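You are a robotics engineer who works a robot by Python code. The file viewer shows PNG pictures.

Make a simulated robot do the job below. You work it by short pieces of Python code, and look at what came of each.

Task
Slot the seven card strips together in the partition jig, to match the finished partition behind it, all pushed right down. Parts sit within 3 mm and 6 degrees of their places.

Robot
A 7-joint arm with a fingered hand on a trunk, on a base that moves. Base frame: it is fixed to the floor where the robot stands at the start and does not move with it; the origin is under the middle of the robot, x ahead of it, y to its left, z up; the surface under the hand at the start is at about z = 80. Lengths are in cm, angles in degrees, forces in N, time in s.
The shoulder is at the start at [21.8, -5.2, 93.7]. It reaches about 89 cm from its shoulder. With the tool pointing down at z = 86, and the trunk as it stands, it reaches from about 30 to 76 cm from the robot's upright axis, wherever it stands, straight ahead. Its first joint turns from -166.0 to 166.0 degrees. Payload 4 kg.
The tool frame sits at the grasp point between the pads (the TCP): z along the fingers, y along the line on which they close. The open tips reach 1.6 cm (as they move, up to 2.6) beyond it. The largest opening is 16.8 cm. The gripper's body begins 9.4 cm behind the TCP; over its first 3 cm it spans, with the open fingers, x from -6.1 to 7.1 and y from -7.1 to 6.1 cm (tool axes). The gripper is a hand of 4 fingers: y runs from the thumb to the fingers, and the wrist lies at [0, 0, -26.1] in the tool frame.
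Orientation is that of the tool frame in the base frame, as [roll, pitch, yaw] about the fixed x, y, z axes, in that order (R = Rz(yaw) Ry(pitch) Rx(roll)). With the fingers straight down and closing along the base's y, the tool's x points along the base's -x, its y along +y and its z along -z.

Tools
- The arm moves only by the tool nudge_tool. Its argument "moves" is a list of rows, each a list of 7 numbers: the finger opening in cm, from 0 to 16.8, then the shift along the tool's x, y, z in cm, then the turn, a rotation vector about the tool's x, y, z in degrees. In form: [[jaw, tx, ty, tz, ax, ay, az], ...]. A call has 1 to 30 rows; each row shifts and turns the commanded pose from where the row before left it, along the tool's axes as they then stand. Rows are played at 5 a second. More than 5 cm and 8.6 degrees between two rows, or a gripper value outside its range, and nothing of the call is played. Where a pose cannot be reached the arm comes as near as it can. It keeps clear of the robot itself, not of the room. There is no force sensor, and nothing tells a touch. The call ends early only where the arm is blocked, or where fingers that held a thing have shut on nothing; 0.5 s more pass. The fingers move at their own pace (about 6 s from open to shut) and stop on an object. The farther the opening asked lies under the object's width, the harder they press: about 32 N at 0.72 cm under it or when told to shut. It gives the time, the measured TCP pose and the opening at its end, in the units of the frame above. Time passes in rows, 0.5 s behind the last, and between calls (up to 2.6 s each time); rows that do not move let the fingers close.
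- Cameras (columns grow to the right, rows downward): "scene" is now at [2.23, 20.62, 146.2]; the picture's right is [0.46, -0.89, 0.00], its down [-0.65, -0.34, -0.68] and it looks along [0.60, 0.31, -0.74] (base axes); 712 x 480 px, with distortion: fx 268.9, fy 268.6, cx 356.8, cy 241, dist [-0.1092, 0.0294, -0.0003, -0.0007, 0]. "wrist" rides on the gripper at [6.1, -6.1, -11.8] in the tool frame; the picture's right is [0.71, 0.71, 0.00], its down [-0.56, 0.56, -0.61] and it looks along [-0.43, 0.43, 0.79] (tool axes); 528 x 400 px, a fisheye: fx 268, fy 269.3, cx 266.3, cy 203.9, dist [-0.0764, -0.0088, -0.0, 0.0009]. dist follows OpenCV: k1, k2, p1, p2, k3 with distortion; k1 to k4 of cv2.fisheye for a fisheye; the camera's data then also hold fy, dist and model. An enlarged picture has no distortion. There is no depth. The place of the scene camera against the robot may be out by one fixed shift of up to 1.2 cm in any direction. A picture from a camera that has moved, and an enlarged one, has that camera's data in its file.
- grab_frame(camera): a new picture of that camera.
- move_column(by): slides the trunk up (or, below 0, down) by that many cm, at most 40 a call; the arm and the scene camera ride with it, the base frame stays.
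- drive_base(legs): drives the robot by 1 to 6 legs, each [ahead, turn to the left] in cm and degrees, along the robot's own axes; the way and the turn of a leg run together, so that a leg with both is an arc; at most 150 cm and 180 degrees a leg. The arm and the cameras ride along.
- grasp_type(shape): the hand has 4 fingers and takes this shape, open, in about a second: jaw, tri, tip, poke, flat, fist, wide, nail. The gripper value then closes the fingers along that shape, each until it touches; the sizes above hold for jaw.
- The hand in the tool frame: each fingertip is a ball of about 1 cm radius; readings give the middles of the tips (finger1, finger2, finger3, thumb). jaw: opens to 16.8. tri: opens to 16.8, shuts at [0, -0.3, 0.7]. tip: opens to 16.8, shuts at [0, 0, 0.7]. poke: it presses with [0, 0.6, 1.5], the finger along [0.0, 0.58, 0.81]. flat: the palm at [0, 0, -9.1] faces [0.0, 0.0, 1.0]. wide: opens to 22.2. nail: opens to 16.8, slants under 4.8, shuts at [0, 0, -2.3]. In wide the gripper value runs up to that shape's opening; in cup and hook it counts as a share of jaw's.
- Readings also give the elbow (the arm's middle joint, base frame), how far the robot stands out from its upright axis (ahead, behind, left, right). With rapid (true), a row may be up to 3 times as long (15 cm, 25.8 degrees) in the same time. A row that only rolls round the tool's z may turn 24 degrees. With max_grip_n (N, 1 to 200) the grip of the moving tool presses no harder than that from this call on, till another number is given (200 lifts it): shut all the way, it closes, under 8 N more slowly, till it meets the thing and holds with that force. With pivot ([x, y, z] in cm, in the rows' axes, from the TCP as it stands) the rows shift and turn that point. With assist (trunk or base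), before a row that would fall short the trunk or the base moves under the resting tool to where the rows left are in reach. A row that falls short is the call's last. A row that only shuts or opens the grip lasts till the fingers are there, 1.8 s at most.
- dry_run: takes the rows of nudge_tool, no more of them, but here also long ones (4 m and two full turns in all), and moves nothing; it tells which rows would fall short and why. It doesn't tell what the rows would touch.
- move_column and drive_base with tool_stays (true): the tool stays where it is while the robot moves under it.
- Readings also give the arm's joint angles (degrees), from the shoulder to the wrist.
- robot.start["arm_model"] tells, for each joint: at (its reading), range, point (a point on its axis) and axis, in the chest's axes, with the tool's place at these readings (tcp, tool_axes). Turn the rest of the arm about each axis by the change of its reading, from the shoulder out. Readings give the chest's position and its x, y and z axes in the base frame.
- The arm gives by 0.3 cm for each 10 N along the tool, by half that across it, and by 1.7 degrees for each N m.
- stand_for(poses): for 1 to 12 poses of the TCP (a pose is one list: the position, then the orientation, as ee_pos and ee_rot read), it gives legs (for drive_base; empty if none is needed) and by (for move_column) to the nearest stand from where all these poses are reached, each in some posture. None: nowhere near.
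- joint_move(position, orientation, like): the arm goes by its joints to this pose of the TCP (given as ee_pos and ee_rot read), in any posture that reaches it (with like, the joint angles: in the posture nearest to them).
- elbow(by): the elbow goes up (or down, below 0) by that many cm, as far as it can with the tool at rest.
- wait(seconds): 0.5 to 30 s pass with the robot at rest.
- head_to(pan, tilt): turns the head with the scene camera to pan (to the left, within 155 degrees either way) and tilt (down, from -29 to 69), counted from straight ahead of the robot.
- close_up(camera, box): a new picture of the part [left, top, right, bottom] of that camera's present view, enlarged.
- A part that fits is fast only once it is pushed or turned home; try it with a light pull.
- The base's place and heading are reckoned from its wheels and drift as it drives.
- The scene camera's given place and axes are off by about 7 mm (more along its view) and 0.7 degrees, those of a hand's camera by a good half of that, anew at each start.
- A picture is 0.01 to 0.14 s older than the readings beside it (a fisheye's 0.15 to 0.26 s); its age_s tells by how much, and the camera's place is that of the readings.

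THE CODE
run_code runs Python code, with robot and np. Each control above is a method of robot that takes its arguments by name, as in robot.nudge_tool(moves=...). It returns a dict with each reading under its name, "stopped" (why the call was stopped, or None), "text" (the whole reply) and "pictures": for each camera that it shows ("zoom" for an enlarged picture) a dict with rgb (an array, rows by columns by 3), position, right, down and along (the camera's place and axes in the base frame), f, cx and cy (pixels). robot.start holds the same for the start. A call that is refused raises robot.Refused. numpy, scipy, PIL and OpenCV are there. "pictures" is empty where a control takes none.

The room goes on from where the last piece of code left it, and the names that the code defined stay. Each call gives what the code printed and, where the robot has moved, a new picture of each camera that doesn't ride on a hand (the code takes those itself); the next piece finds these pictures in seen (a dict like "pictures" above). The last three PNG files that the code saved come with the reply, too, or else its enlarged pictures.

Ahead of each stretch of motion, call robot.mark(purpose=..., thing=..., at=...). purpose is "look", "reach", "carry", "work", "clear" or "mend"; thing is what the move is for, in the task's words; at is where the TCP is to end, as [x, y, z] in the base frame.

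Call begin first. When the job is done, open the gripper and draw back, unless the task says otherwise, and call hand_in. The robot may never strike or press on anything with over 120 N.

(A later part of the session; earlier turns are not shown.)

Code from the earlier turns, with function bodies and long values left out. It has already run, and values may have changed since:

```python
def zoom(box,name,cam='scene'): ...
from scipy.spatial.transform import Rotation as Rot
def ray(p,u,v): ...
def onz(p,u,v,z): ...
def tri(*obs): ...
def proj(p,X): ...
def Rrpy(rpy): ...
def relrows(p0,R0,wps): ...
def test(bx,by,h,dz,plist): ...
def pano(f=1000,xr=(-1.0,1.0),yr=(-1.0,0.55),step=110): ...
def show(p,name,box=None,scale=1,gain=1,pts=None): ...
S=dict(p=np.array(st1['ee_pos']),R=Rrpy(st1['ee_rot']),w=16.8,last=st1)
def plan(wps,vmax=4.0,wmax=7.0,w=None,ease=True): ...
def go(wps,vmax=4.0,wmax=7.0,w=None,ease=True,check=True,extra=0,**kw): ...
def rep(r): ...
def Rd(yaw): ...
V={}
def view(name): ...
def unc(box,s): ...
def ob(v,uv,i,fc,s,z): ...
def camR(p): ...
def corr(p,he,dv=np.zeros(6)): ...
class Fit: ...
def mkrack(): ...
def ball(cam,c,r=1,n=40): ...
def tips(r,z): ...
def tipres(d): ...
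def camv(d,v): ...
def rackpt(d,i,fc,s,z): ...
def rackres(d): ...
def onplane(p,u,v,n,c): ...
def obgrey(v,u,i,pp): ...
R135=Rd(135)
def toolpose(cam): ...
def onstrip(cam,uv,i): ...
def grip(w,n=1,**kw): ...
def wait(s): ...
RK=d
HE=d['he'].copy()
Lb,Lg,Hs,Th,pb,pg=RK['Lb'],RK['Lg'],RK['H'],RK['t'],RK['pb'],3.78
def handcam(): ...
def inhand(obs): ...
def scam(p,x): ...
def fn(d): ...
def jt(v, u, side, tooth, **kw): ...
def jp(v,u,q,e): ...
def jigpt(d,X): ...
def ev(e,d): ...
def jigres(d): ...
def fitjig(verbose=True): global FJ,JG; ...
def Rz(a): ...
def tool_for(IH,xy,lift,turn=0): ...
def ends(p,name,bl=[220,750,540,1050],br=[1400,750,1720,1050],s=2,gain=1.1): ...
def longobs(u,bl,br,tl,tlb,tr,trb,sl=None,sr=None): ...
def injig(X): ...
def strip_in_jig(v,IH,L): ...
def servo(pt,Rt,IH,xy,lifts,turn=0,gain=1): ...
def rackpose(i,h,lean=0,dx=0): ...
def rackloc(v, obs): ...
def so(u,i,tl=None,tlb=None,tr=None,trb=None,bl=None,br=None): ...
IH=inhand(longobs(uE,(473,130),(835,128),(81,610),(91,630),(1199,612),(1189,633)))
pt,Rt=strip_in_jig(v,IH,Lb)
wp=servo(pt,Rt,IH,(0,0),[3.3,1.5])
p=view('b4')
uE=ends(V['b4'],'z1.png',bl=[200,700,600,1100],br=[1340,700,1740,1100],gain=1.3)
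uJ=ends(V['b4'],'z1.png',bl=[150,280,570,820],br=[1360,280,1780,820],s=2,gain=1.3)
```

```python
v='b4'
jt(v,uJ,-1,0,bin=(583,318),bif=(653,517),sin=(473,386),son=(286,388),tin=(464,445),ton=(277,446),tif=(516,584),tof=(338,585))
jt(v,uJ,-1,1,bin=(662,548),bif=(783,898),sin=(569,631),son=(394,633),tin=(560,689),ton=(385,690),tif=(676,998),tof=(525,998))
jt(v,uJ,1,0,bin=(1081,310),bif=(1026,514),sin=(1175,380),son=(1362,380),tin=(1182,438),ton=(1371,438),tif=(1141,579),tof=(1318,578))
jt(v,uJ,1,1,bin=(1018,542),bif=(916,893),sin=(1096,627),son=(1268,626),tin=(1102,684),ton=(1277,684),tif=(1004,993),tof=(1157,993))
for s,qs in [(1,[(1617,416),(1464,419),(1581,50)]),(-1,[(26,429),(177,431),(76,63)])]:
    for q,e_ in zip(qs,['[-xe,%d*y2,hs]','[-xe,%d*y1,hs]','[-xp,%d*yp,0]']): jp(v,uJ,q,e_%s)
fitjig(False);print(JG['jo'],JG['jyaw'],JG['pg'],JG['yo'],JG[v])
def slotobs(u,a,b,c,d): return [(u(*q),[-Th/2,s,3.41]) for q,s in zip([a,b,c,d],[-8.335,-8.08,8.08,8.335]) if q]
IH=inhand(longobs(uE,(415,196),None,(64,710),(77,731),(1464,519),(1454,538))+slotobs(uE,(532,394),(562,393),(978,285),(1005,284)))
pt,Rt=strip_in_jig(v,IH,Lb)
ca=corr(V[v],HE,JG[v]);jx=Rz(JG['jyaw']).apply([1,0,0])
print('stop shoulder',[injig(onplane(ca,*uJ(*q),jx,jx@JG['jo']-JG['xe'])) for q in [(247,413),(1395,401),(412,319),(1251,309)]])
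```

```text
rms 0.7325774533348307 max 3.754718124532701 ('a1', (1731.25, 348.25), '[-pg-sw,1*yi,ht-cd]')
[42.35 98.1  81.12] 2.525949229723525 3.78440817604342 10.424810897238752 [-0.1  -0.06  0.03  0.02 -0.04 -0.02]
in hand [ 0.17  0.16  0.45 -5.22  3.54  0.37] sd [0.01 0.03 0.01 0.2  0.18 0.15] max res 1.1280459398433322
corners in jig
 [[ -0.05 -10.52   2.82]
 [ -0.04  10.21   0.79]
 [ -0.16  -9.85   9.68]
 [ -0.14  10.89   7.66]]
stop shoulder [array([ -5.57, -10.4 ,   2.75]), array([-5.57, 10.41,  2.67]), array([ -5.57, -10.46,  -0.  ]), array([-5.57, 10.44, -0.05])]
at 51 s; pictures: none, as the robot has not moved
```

```python
def tool_bottom(IH,xy,lift,roll=0,turn=0,pitch=0):
    # pose of the tool for the strip's bottom-edge centre at xy,lift in the jig
    Rs=Rz(JG['jyaw']+turn)*Rot.from_euler('xy',[roll,pitch],degrees=True)
    top=jigpt(JG,[xy[0],xy[1],lift])+Rs.apply([0,0,Hs])
    Rh=Rs*Rot.from_rotvec(IH[3:],degrees=True).inv()
    return top-Rh.apply(IH[:3]),Rh*R135
def offs(v):
    pt,Rt=toolpose(corr(V[v],HE,JG[v]));return V[v]['cmd'][0]-pt,V[v]['cmd'][1]*Rt.inv()
for v in['a1','a2','b3','b4']: o=offs(v);print(v,o[0],o[1].as_rotvec(degrees=True))
op=np.array([-.05,.1,-.12]);oR=offs('b3')[1]
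robot.mark(purpose='mend',thing='second long card strip',at=[42.2,98.2,90.0])
tp,tR=tool_bottom(IH,(0,.03),2.5,-2.4)
r=go([(tp+op,oR*tR)],vmax=0.4,wmax=1.2)
p=view('b5');uE=ends(p,'z2.png',bl=[200,700,600,1100],br=[1340,700,1740,1100],gain=1.3);show(p,'z1.png',box=[100,200,1900,900],gain=1.3)
```

```text
a1 [ 0.02  0.12 -0.06] [ 0.    0.13 -0.04]
a2 [-0.08  0.11 -0.09] [-0.3  -0.04 -0.17]
b3 [-0.08  0.03 -0.25] [-0.11  0.27 -0.02]
b4 [ 0.06 -0.31 -0.5 ] [-0.32  0.23 -0.1 ]
t 51.9 stopped None pos [42.36, 98.12, 90.05] rot [175.7, 0.4, 137.1] err [ 0.21 -0.26  0.12] [ 0.03 -0.06 -0.09] w 0.55 
  joints [-18.4, -51.0, 35.0, 89.0, 4.4, 52.6, 29.5] trunk [-58.0, 1.0] base [12.28, 44.61, 10.9] 
  tips [[1.04, -0.04, 0.58], [0.01, 1.18, 0.56], [-0.99, 0.01, 0.62], [-0.02, -1.08, 0.58]]
at 52 s; pictures: scene, z2.png, z1.png
```

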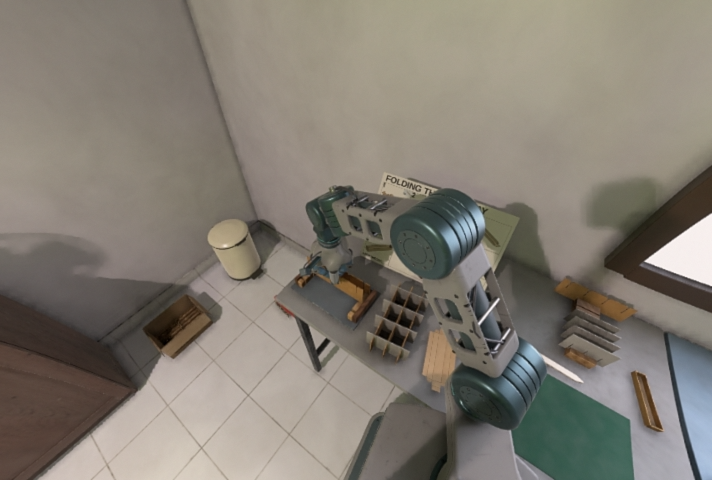

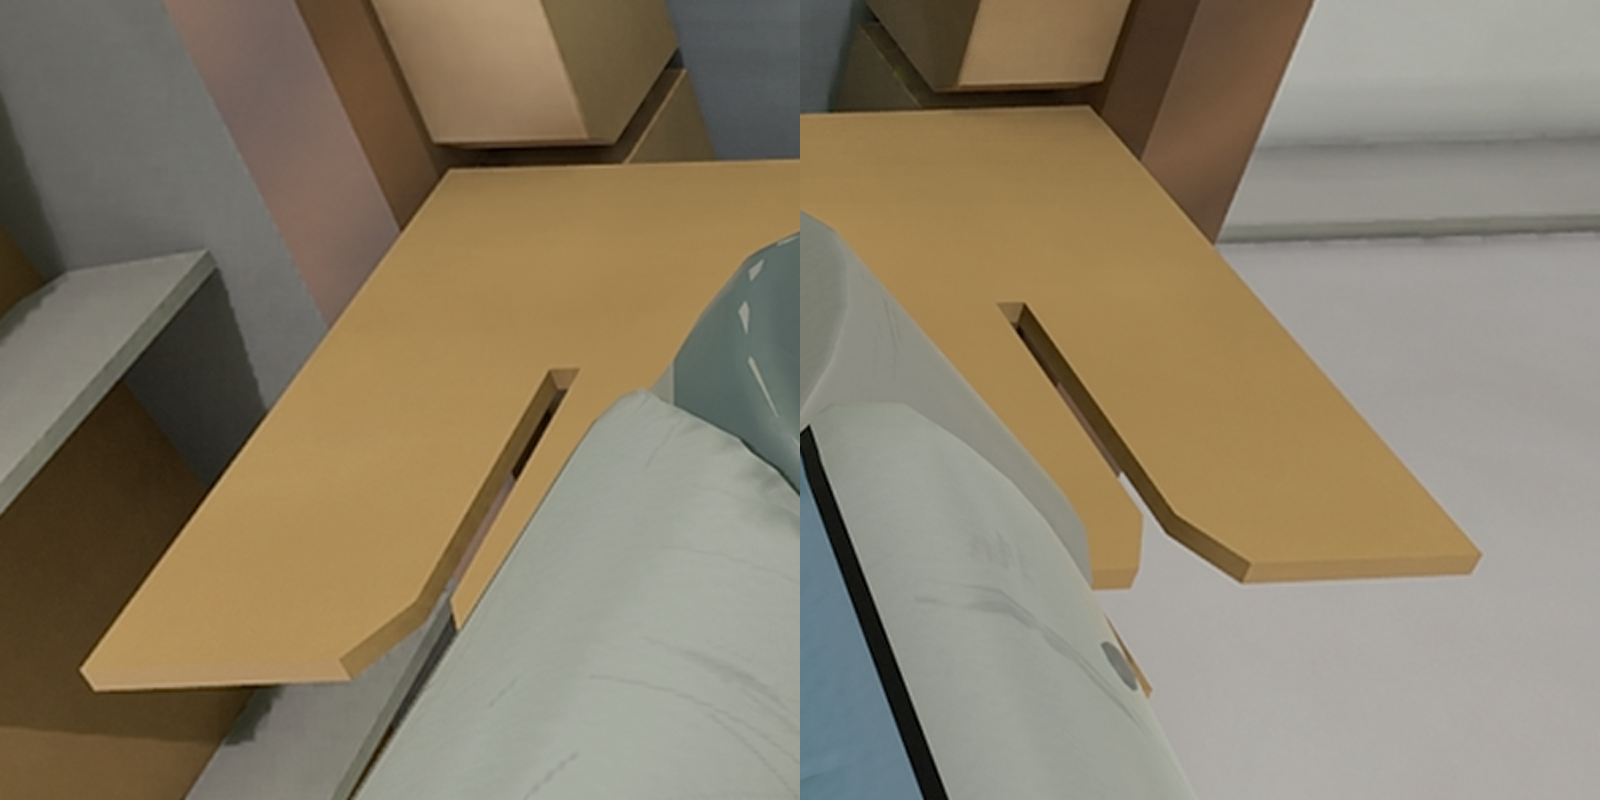

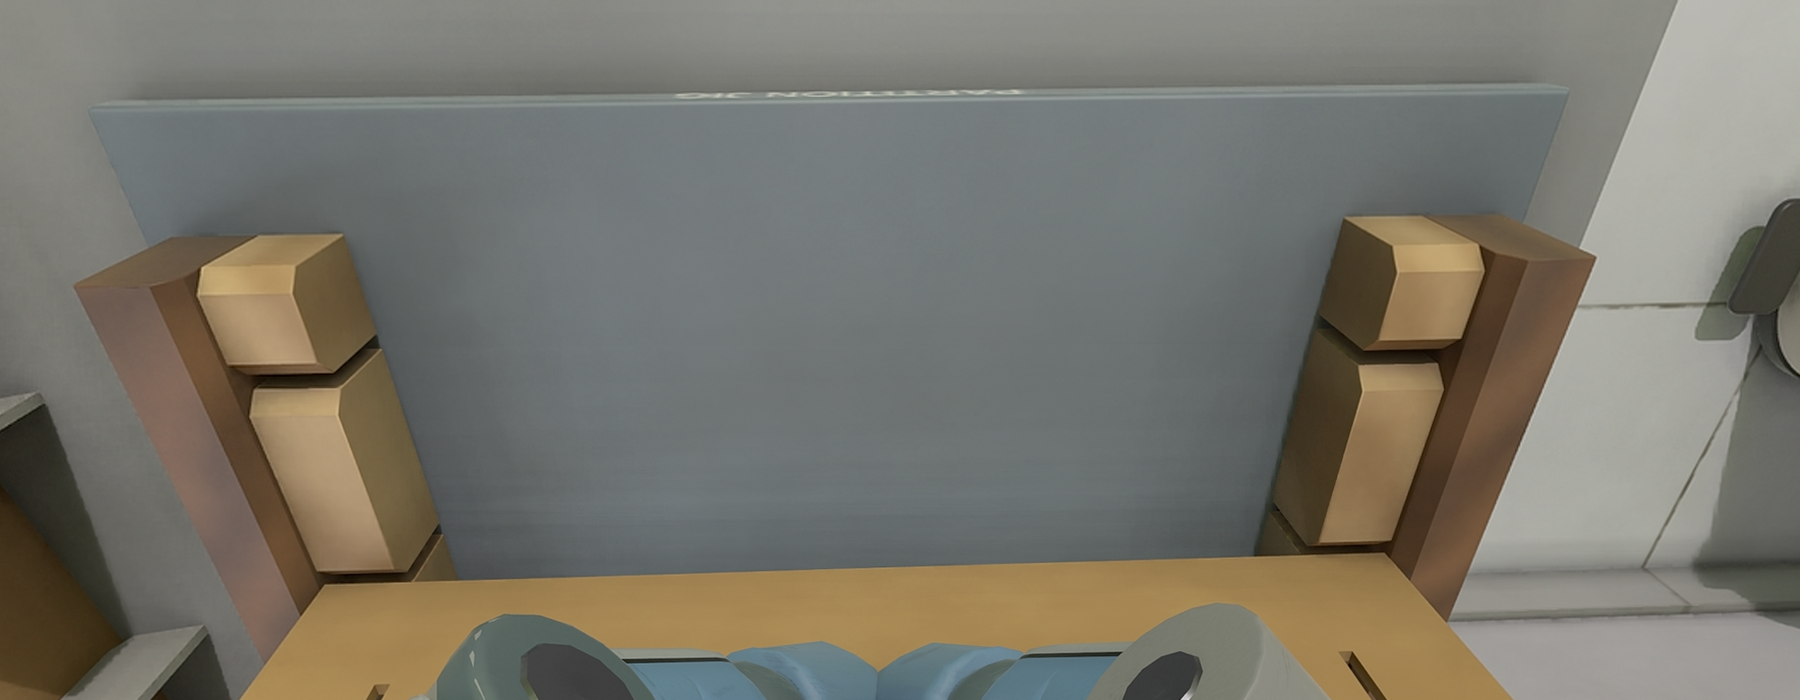

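```python
v='b5';u=unc([100,200],1)
jt(v,u,-1,0,bin=(342,234),bif=(377,334),sin=(297,265),son=(201,267),tin=(292,293),ton=(198,295),tif=(317,363),tof=(227,365))
jt(v,u,-1,1,bin=(381,349),bif=(440,524),sin=(342,387),son=(255,389),tin=(338,415),ton=(250,417),tif=(394,569),tof=(317,572))
jt(v,u,1,0,bin=(1344,217),bif=(1321,314),sin=(1393,244),son=(1479,243),tin=(1397,271),ton=(1483,270),tif=(1379,340),tof=(1460,339))
jt(v,u,1,1,bin=(1317,329),bif=(1274,501),sin=(1359,364),son=(1438,362),tin=(1362,391),ton=(1443,389),tif=(1319,542),tof=(1392,540))
for s,qs in [(1,[(1596,259),(1528,260),(1569,91)]),(-1,[(74,287),(150,287),(89,110)])]:
    for q,e_ in zip(qs,['[-xe,%d*y2,hs]','[-xe,%d*y1,hs]','[-xp,%d*yp,0]']): jp(v,u,q,e_%s)
fitjig(False);print(JG['jo'],JG['jyaw'],JG['pg'],JG['yo'],JG[v])
IH=inhand(longobs(uE,(449,170),(1090,106),(79,671),(91,691),(1483,554),(1474,573))+slotobs(uE,(549,370),(579,369),(997,303),(1025,302)))
pt,Rt=strip_in_jig(v,IH,Lb);print(offs(v)[0])
```

```text
rms 0.7486521744076453 max 3.8822799221454716 ('a1', (1731.25, 348.25), '[-pg-sw,1*yi,ht-cd]')
[42.37 98.13 81.07] 2.52886883457395 3.789083611897619 10.439377678118376 [-0.04 -0.07  0.07  0.    0.02 -0.02]
in hand [ 0.17  0.1   0.45 -3.22  3.69  0.14] sd [0.01 0.02 0.01 0.15 0.13 0.11] max res 2.0444864879468696
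corners in jig
 [[ -0.09 -10.38   2.69]
 [ -0.02  10.45   2.53]
 [ -0.05 -10.33   9.58]
 [  0.01  10.5    9.43]]
[-0.05  0.25 -0.19]
at 52 s; pictures: none, as the robot has not moved
```

```python
op,oR=offs('b5')
robot.mark(purpose='work',thing='second long card strip',at=[42.2,98.2,87.5])
wp=[]
for l,y in [(2.3,.05),(1.3,.03)]:
    tp,tR=tool_bottom(IH,(0,y),l,0);wp.append((tp+op,oR*tR))
r=go(wp,vmax=0.4)
p=view('b6');show(p,'z1.png',scale=.6)
```

```text
t 53.2 stopped None pos [42.31, 98.06, 88.73] rot [175.4, 0.1, 137.1] err [ 0.13 -0.27  0.11] [ 0.02  0.21 -0.26] w 0.55 
  joints [-18.0, -51.3, 36.2, 90.0, 4.1, 50.0, 29.7] trunk [-58.0, 1.0] base [12.28, 44.61, 11.0] 
  tips [[1.04, -0.04, 0.58], [0.01, 1.18, 0.56], [-0.99, 0.01, 0.62], [-0.02, -1.08, 0.58]]
at 53 s; pictures: scene, z1.png
```

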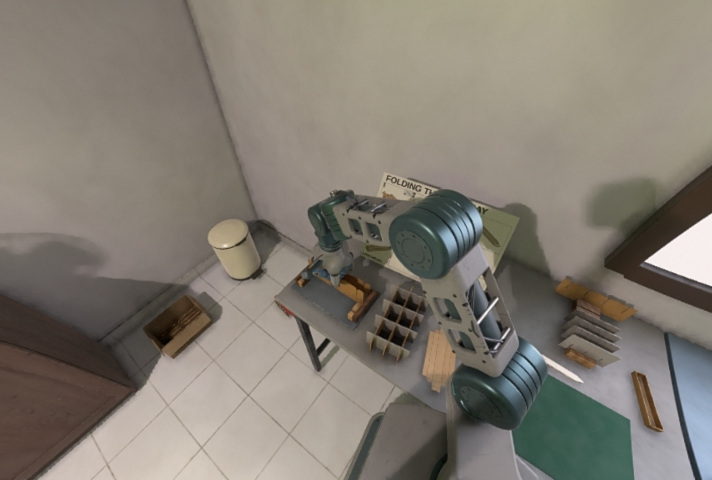

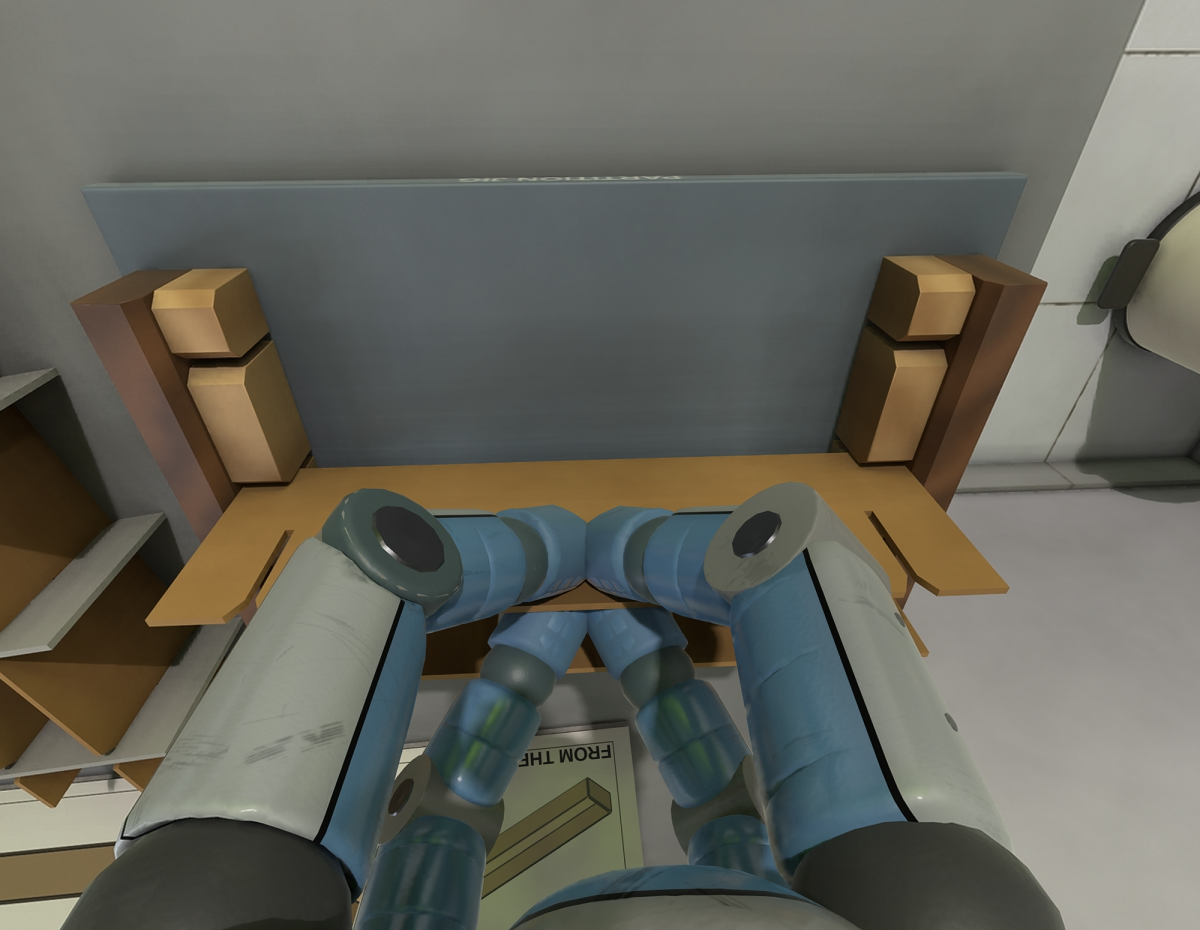

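```python
r=go([(S['p']+[0,0,-1.55],S['R'])],vmax=0.7)
p=view('b7');uE=ends(p,'z2.png',bl=[200,700,600,1080],br=[1320,700,1720,1080])
```

```text
t 54.3 stopped None pos [42.39, 98.01, 87.46] rot [175.3, 0.0, 137.2] err [ 0.21 -0.32  0.39] [ 0.16  0.22 -0.16] w 0.55 
  joints [-17.9, -51.3, 37.7, 90.3, 3.9, 48.0, 29.9] trunk [-58.0, 1.0] base [12.28, 44.61, 11.0] 
  tips [[1.04, -0.04, 0.58], [0.01, 1.18, 0.56], [-0.99, 0.01, 0.62], [-0.02, -1.08, 0.58]]
at 54 s; pictures: scene, z2.png
```

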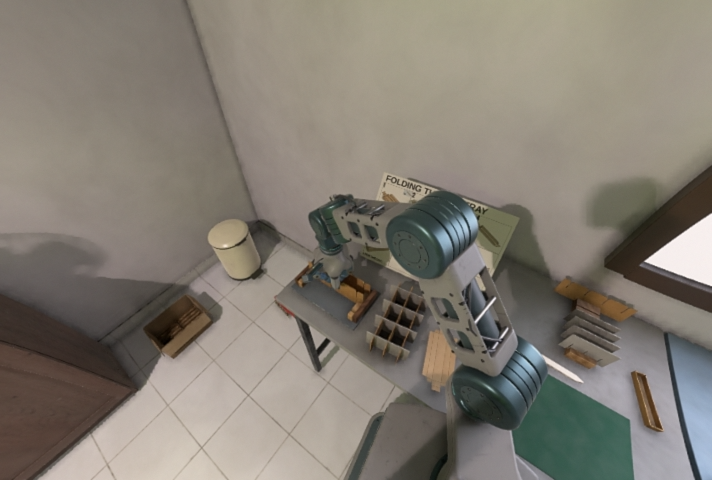

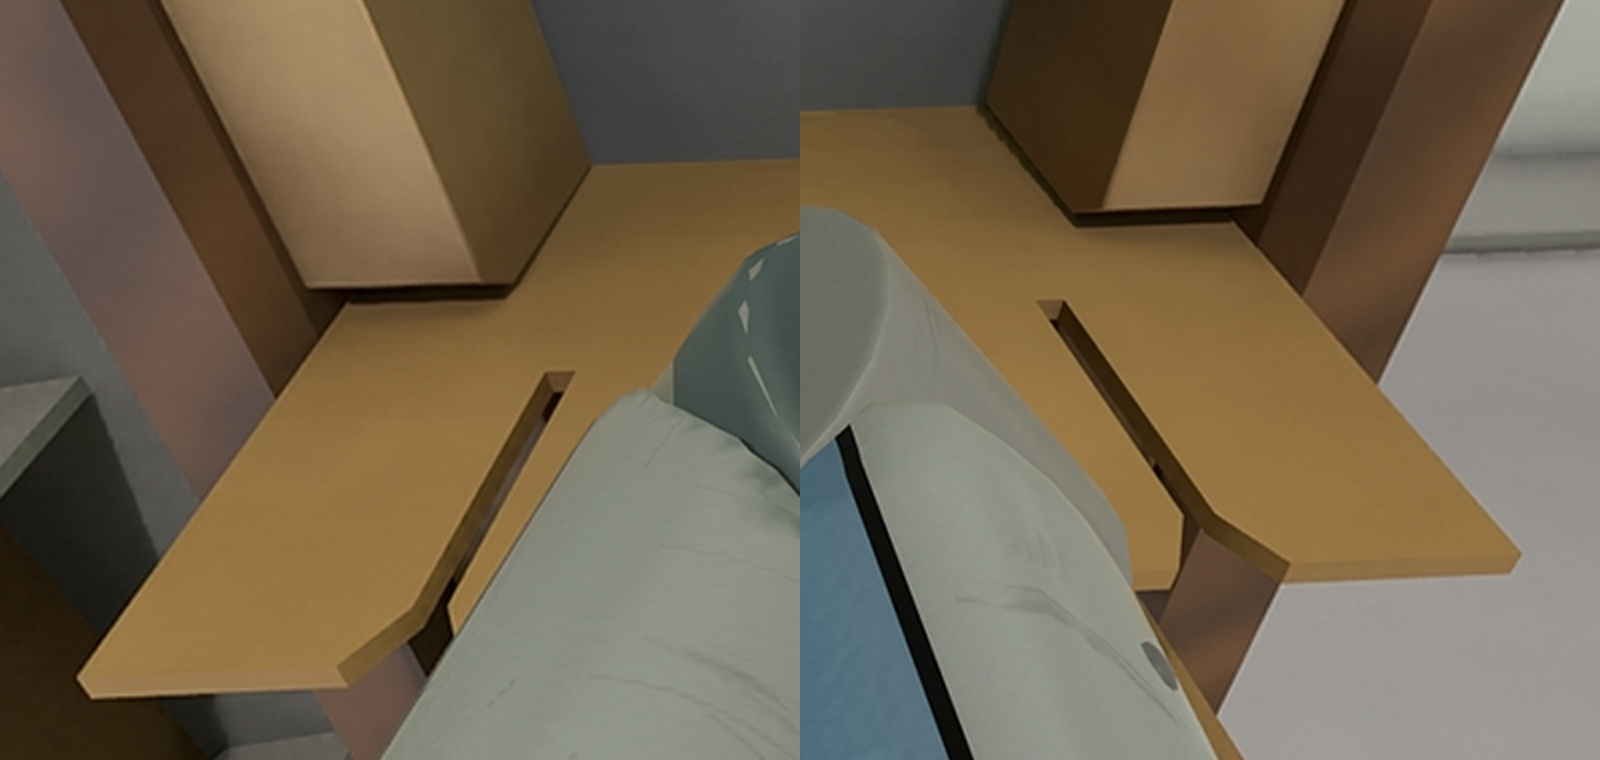

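```python
robot.mark(purpose='clear',thing='second long card strip',at=[42.3,98.2,91])
r=grip(2.6)
T=np.array(r['fingertips']);assert np.linalg.norm(T[:,:2],axis=1).min()>1.9
robot.mark(purpose='reach',thing='third long card strip',at=list(map(float,rackpose(6,1.2,21)[0])))
pp,pR=rackpose(6,-2.0,21,-1.6);pp=pp+[-.05,.25,0]
r=go([(S['p']+[0,0,3.5],S['R']),([43.5,90,94],Rd(137.5)),([49,66,95],Rd(137.5)),([63,41,95],rackpose(6,0,8)[1]),([79,30.7,93.3],pR),(pp,pR)],vmax=4)
p=view('c0');show(p,'z1.png',box=[300,0,1700,1550],gain=1.3)
m1=zoom([540,200,712,380],'z2.png')
```

```text
t 55.6 stopped None pos [42.36, 98.16, 87.1] rot [175.2, -0.1, 137.2] err [ 0.18 -0.17  0.03] [ 0.31  0.23 -0.16] w 2.94 
  joints [-17.9, -51.4, 38.0, 90.4, 3.8, 47.5, 30.0] trunk [-58.0, 1.0] base [12.28, 44.61, 11.0] 
  tips [[2.27, -0.02, 0.58], [-0.02, 2.29, 0.57], [-2.31, -0.02, 0.55], [-0.02, -2.28, 0.58]]
t 61.2 stopped None pos [84.5, 29.65, 90.55] rot [164.8, 14.3, 135.7] err [-0.16 -0.15 -0.2 ] [0.27 0.26 0.07] w 2.9 
  joints [48.1, -27.8, 37.2, 87.3, -5.6, 35.1, -53.1] trunk [-58.0, 1.0] base [12.28, 44.61, 11.0] 
  tips [[2.27, -0.02, 0.58], [-0.02, 2.29, 0.57], [-2.31, -0.02, 0.55], [-0.02, -2.28, 0.58]]
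at 61 s; pictures: scene, z1.png, z2.png
```

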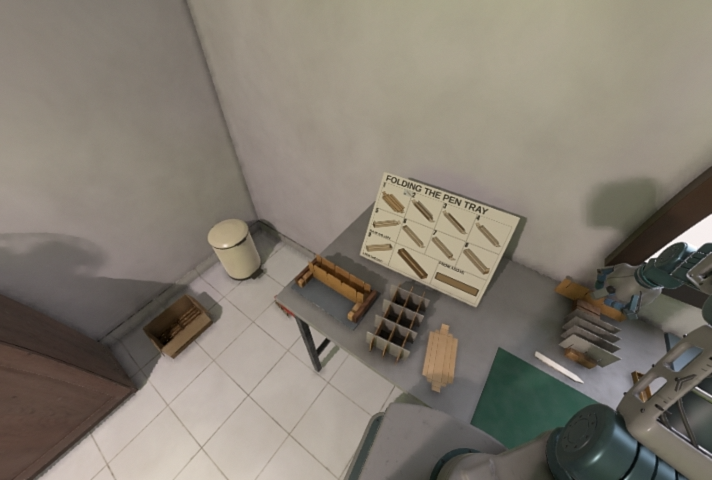

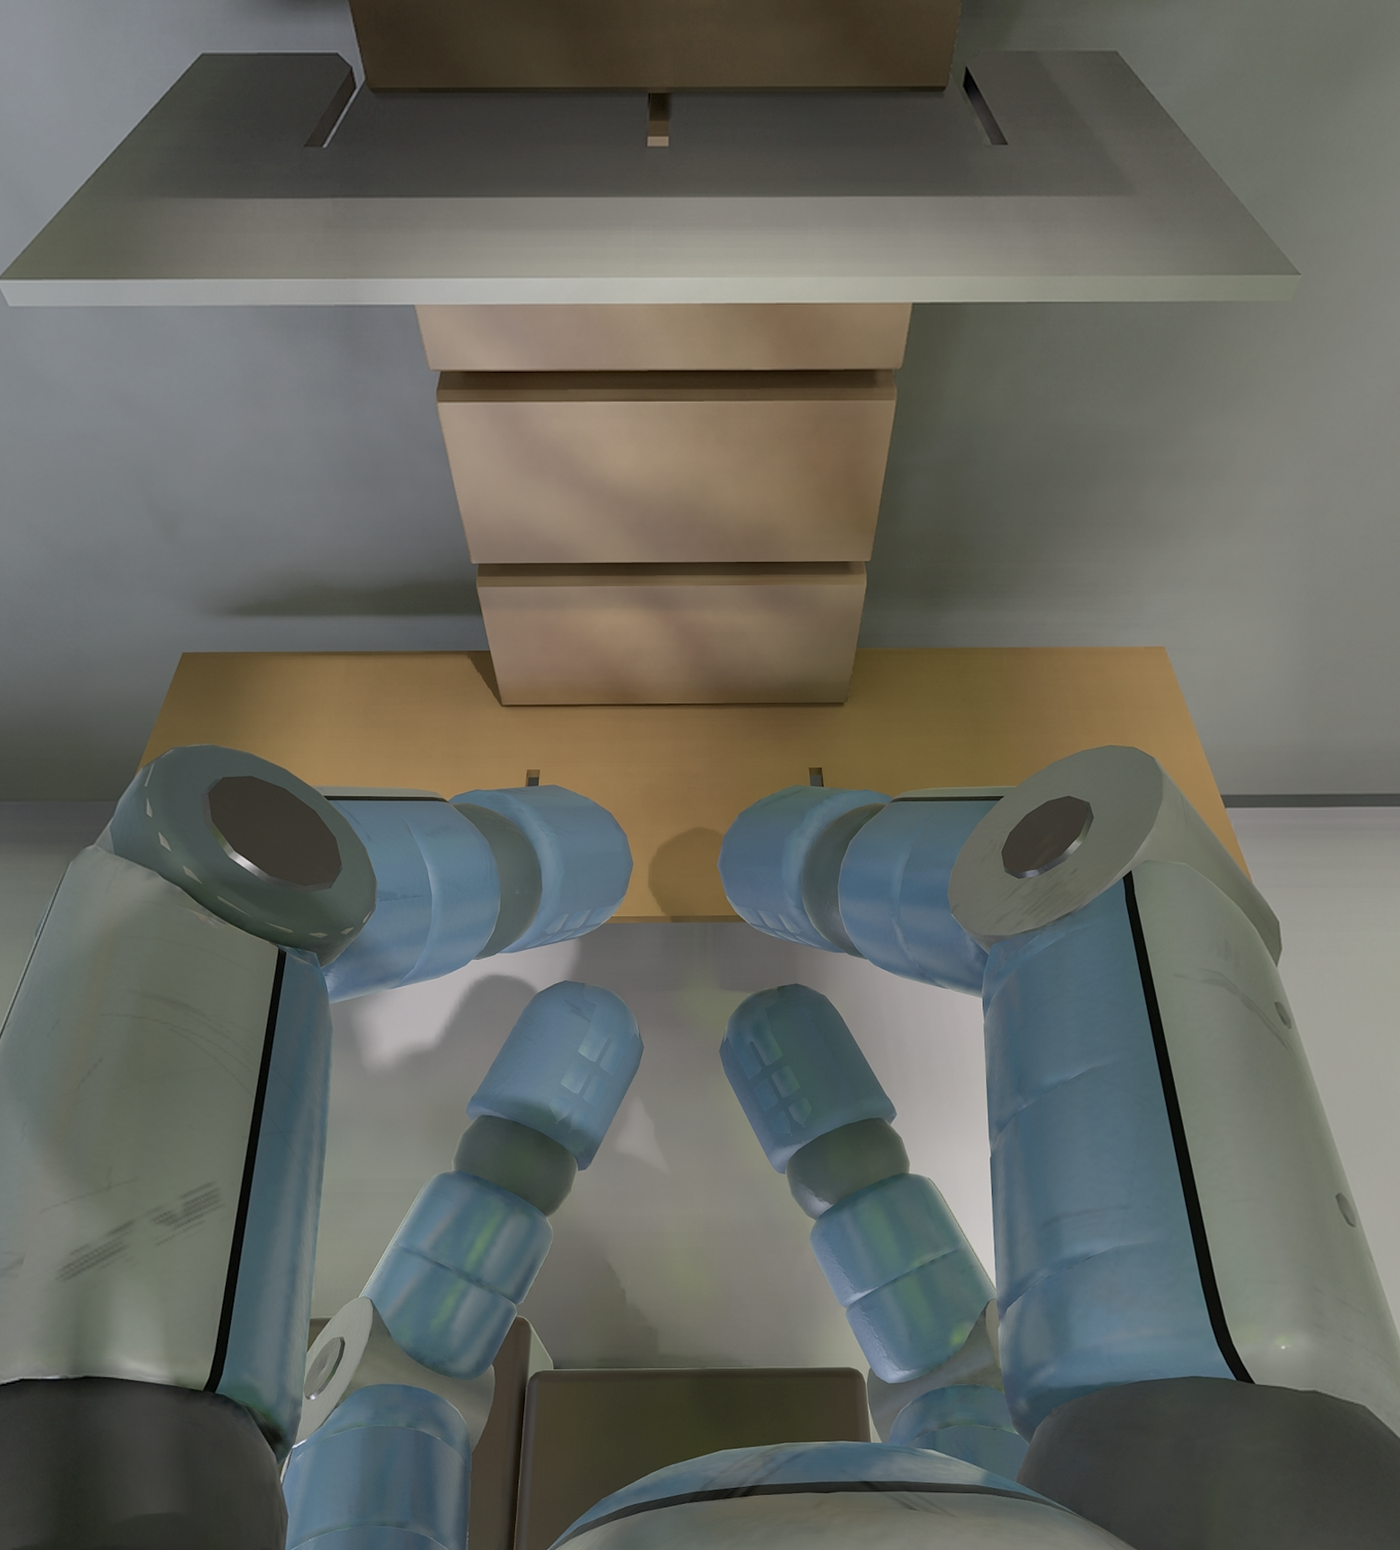

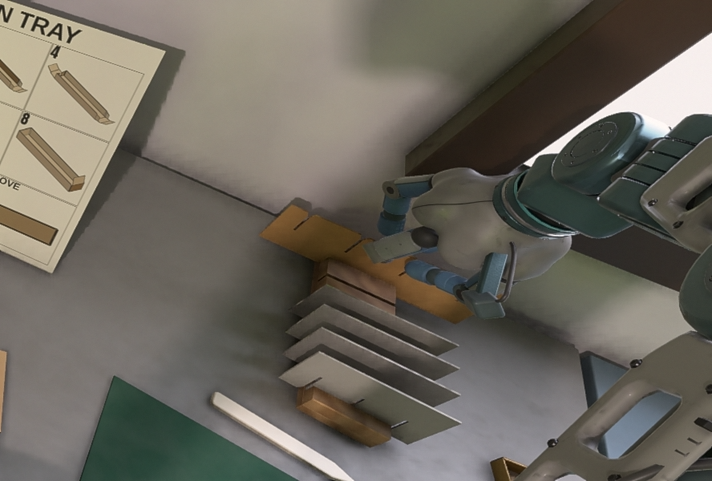

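```python
u=unc([300,0],1)
pt,Rt,d=rackloc('c0',so(u,3,None,(9,306),(1302,274),(1294,300),(202,53),(1116,51))+so(u,6,bl=(183,653),br=(1165,647))+[(u(533,770),6,-1,-2.737,3.41),(u(815,768),6,-1,2.737,3.41)])
cc=corr(V['c0'],HE,d['v'])
def inrack(X): return Rz(-RK['yaw']).apply(np.array(X)-RK['o'])
print('top edge back',inrack(onz(cc,*u(680,923),RK['o'][2]+Hs))-[6*RK['p']+Th/2,0,0])
X,e_=tri((cc,*u(529,1372)),(corr(V['a0'],HE),523/.6,785/.6),(camv(RK,'v2'),496/.6,898/.6),(corr(V['b2'],HE),512/.6,721/.6));print('post',X,e_,inrack(X)-[6*RK['p'],0,0])
X,e_=tri((cc,*u(531,1318)),(corr(V['a0'],HE),523/.6,766/.6),(camv(RK,'v2'),496/.6,875/.6));print('sill',X,e_,inrack(X)-[6*RK['p'],0,0])
```

```text
dv [-0.05  0.04 -0.04  0.1  -0.04 -0.1 ] lean [-0.   -0.   -0.   -0.33 -0.    0.    0.01] dy [-0.   -0.    0.    0.    0.    0.   -0.01] res 3.0813352395189213 
tool [84.6  29.62 90.71] [  0.91 -20.84   2.55] cmd [84.66 29.8  90.75]
top edge back [0.05 0.09 6.9 ]
post [90.75 27.23 95.01] [0.05, 0.12, 0.07, 0.1] [ 4.09 -2.59 13.76]
sill [90.97 27.16 94.03] [0.04, 0.08, 0.06] [ 4.3  -2.67 12.78]
at 61 s; pictures: none, as the robot has not moved
```

```python
off=S['p']-pt
Rc=Rot.from_rotvec([-.3,0,0],degrees=True)
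wp=[(rackpose(6,h,23,dx)[0]+off,Rc*rackpose(6,h,23,dx)[1]) for h,dx in [(-.5,-.4),(.4,-.08),(1.25,-.02)]]
r=go(wp,vmax=0.7)
zoom([170,120,370,300],'z1.png','wrist');
T=np.array(r['fingertips'])
assert np.abs(np.array(r['ee_pos'])-S['p']).max()<0.4 and np.abs(np.linalg.norm(T[:,:2],axis=1)-2.28).max()<.25
r=grip(0,max_grip_n=14)
p=view('c1');show(p,'z2.png',scale=.6)
```

```text
t 62.9 stopped None pos [86.36, 29.46, 87.54] rot [163.5, 16.1, 135.2] err [ 0.03 -0.34  0.  ] [ 0.12  0.1  -0.09] w 2.9 
  joints [47.4, -27.2, 42.5, 86.0, -5.0, 28.9, -53.7] trunk [-58.0, 1.0] base [12.28, 44.61, 11.0] 
  tips [[2.27, -0.02, 0.58], [-0.02, 2.29, 0.57], [-2.31, -0.02, 0.55], [-0.02, -2.28, 0.58]]
t 65.1 stopped None pos [86.48, 29.7, 87.49] rot [163.9, 16.0, 135.4] err [ 0.15 -0.1  -0.05] [-0.09  0.44  0.  ] w 1.23 
  joints [47.1, -27.1, 42.7, 85.5, -4.8, 29.5, -53.6] trunk [-58.0, 1.0] base [12.28, 44.61, 11.0] 
  tips [[1.24, 0.01, 0.52], [0.02, 1.31, 0.42], [-1.28, -0.04, 0.56], [-0.06, -1.2, 0.52]]
at 65 s; pictures: scene, z1.png, z2.png
```

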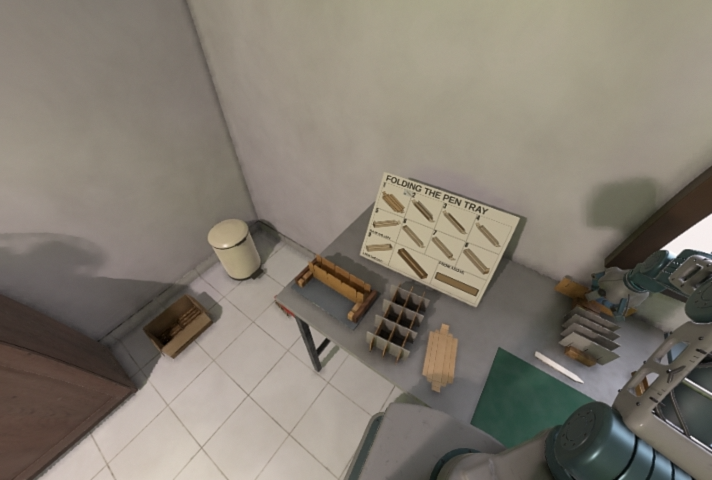

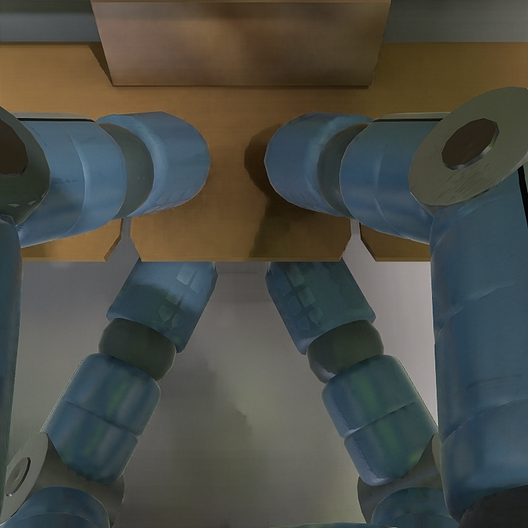

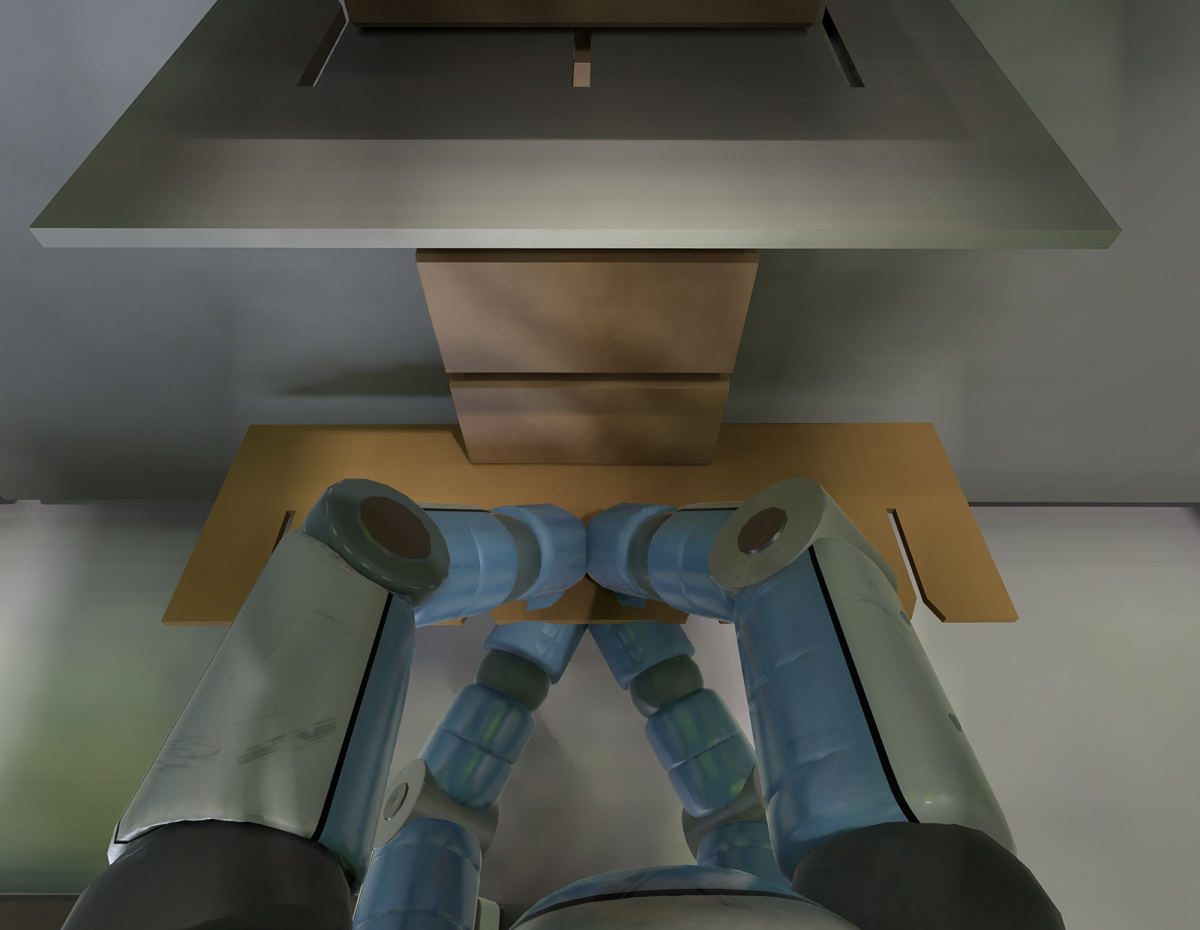

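```python
robot.mark(purpose='carry',thing='third long card strip',at=[38.5,98.0,87.5])
p0=S['p'].copy();R0=S['R']
r=go([(p0+[-.25,0,2.2],R0),(p0+[-1.8,0,5],R0),(p0+[-4.5,0,9.3],Rc*rackpose(6,0,16)[1])],vmax=1.3)
p=view('c2');show(p,'z1.png',scale=.6);uE=ends(p,'z2.png',bl=[220,700,540,1080],br=[1420,700,1740,1080])
```

```text
t 68.1 stopped None pos [81.9, 29.58, 96.89] rot [168.8, 11.4, 136.5] err [ 0.07 -0.22  0.05] [ 0.    0.06 -0.02] w 1.13 
  joints [48.9, -29.5, 29.8, 84.7, -4.3, 49.8, -52.6] trunk [-58.0, 1.0] base [12.28, 44.61, 11.0] 
  tips [[1.16, -0.06, 0.57], [0.01, 1.15, 0.4], [-1.09, 0.03, 0.49], [-0.08, -1.05, 0.46]]
at 68 s; pictures: scene, z1.png, z2.png
```

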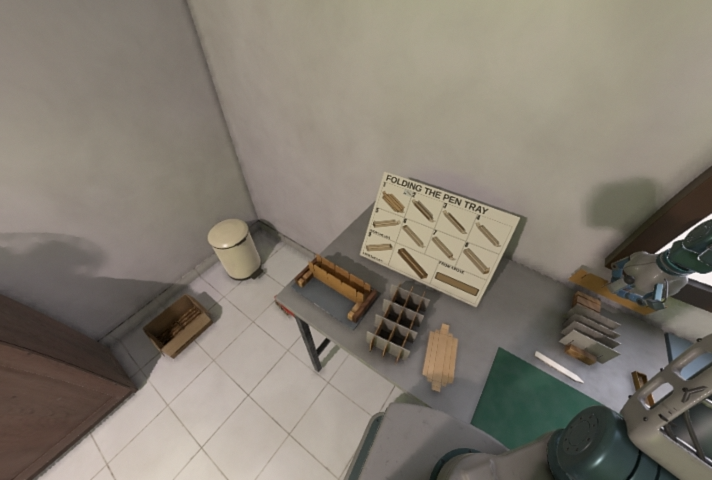

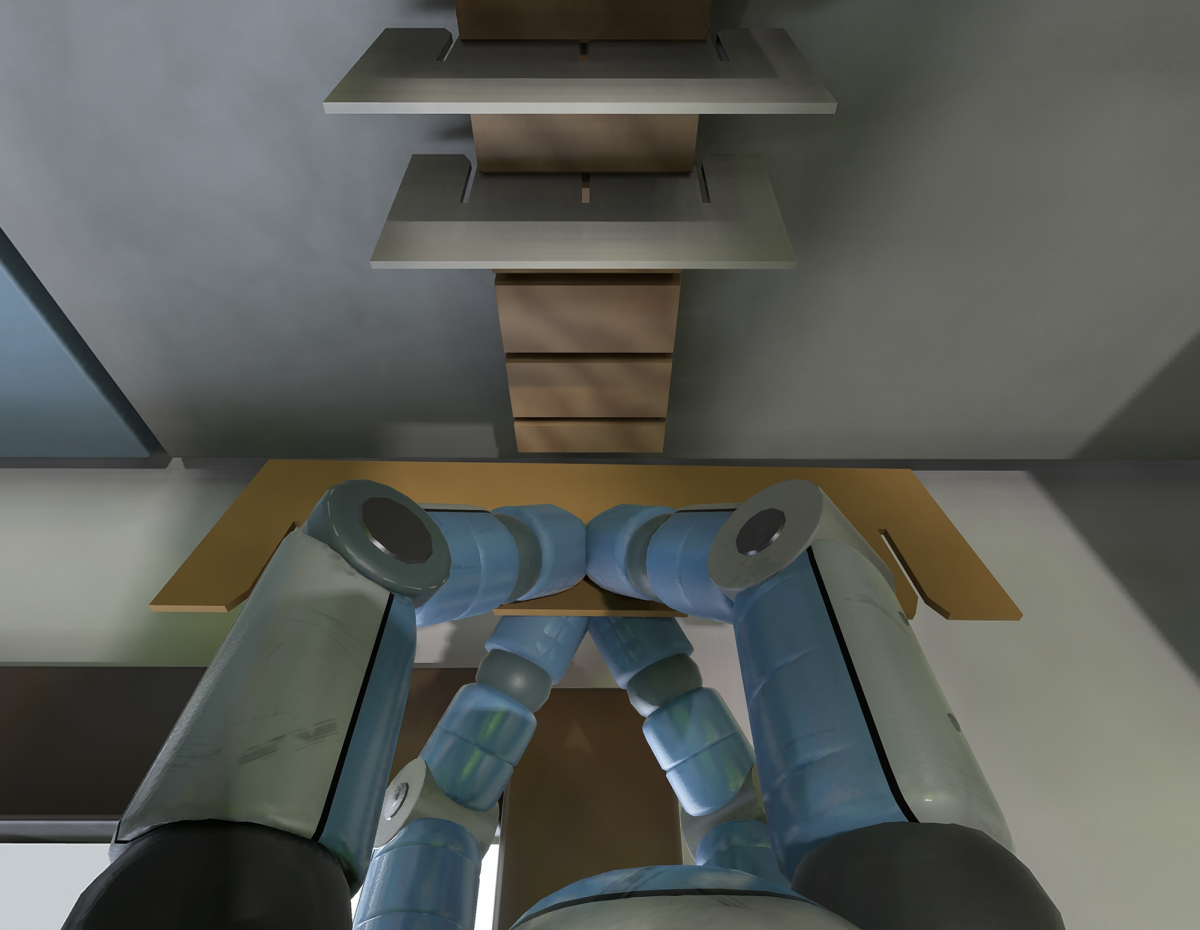

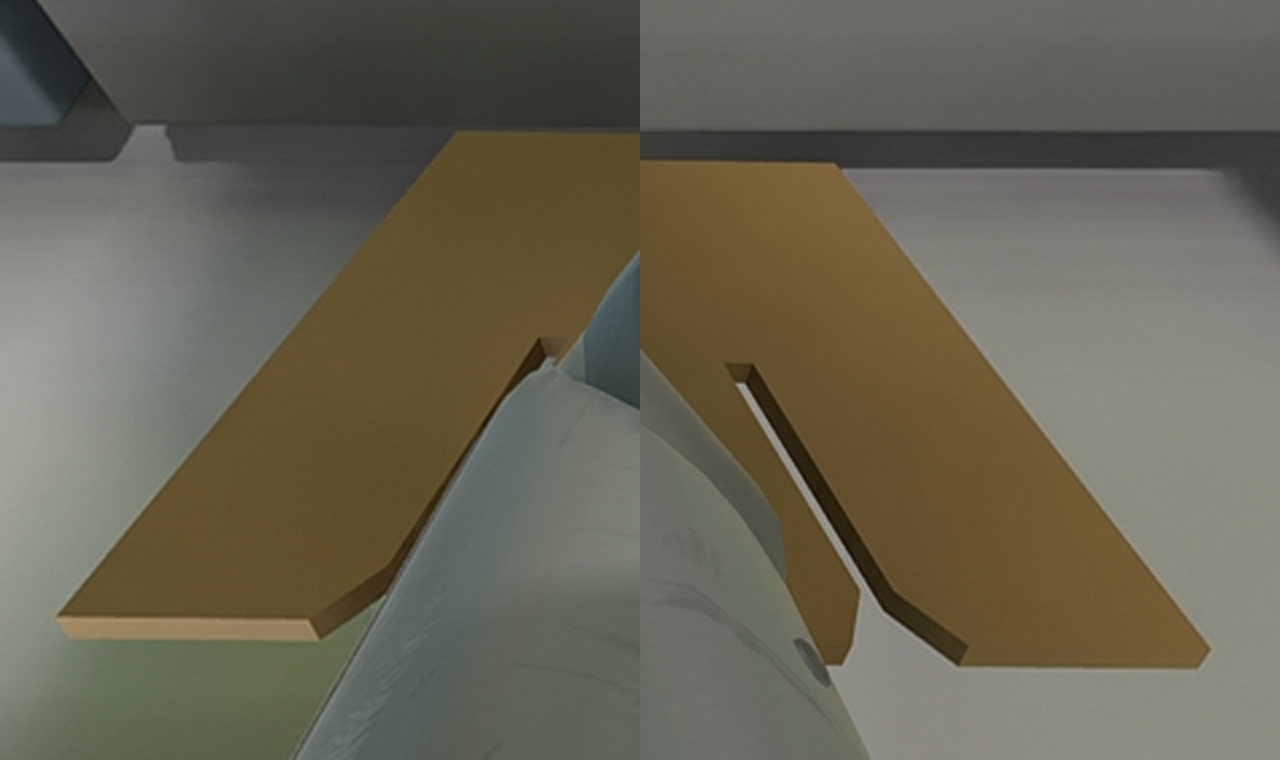

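```python
IH=inhand(longobs(uE,(456,131),(835,163),(56,617),(66,639),(1211,649),(1200,668)))
IH2=IH.copy();IH2[4]*=.7
tp,tR=tool_bottom(IH2,(-pg,0),3.7);tp=tp+[-.08,.12,-.15];print(tp)
r=go([([60,42,97.5],tR),([44,68,97.5],tR),(tp+[.3,-6,5],tR),(tp+[0,-.5,2],tR),(tp,tR)],vmax=4,max_grip_n=20)
p=view('c3');show(p,'z1.png',box=[100,300,1900,900],gain=1.3);uE=ends(p,'z2.png',bl=[220,560,640,1080],br=[1320,560,1740,1080],gain=1.3)
```

```text
in hand [ 0.2   0.14  0.67 -0.21  3.92 -1.18] sd [0.01 0.03 0.01 0.17 0.14 0.14] max res 1.899601274852671
[38.35 97.93 90.84]
t 73.2 stopped None pos [38.47, 97.82, 90.92] rot [178.1, 1.9, 138.3] err [ 0.12 -0.11  0.08] [-0.19  0.05 -0.38] w 1.22 
  joints [-18.4, -55.8, 35.1, 86.8, 5.1, 57.6, 32.4] trunk [-58.0, 1.0] base [12.28, 44.61, 11.0] 
  tips [[1.16, -0.06, 0.57], [0.01, 1.15, 0.4], [-1.09, 0.03, 0.49], [-0.01, -1.04, 0.37]]
at 73 s; pictures: scene, z1.png, z2.png
```

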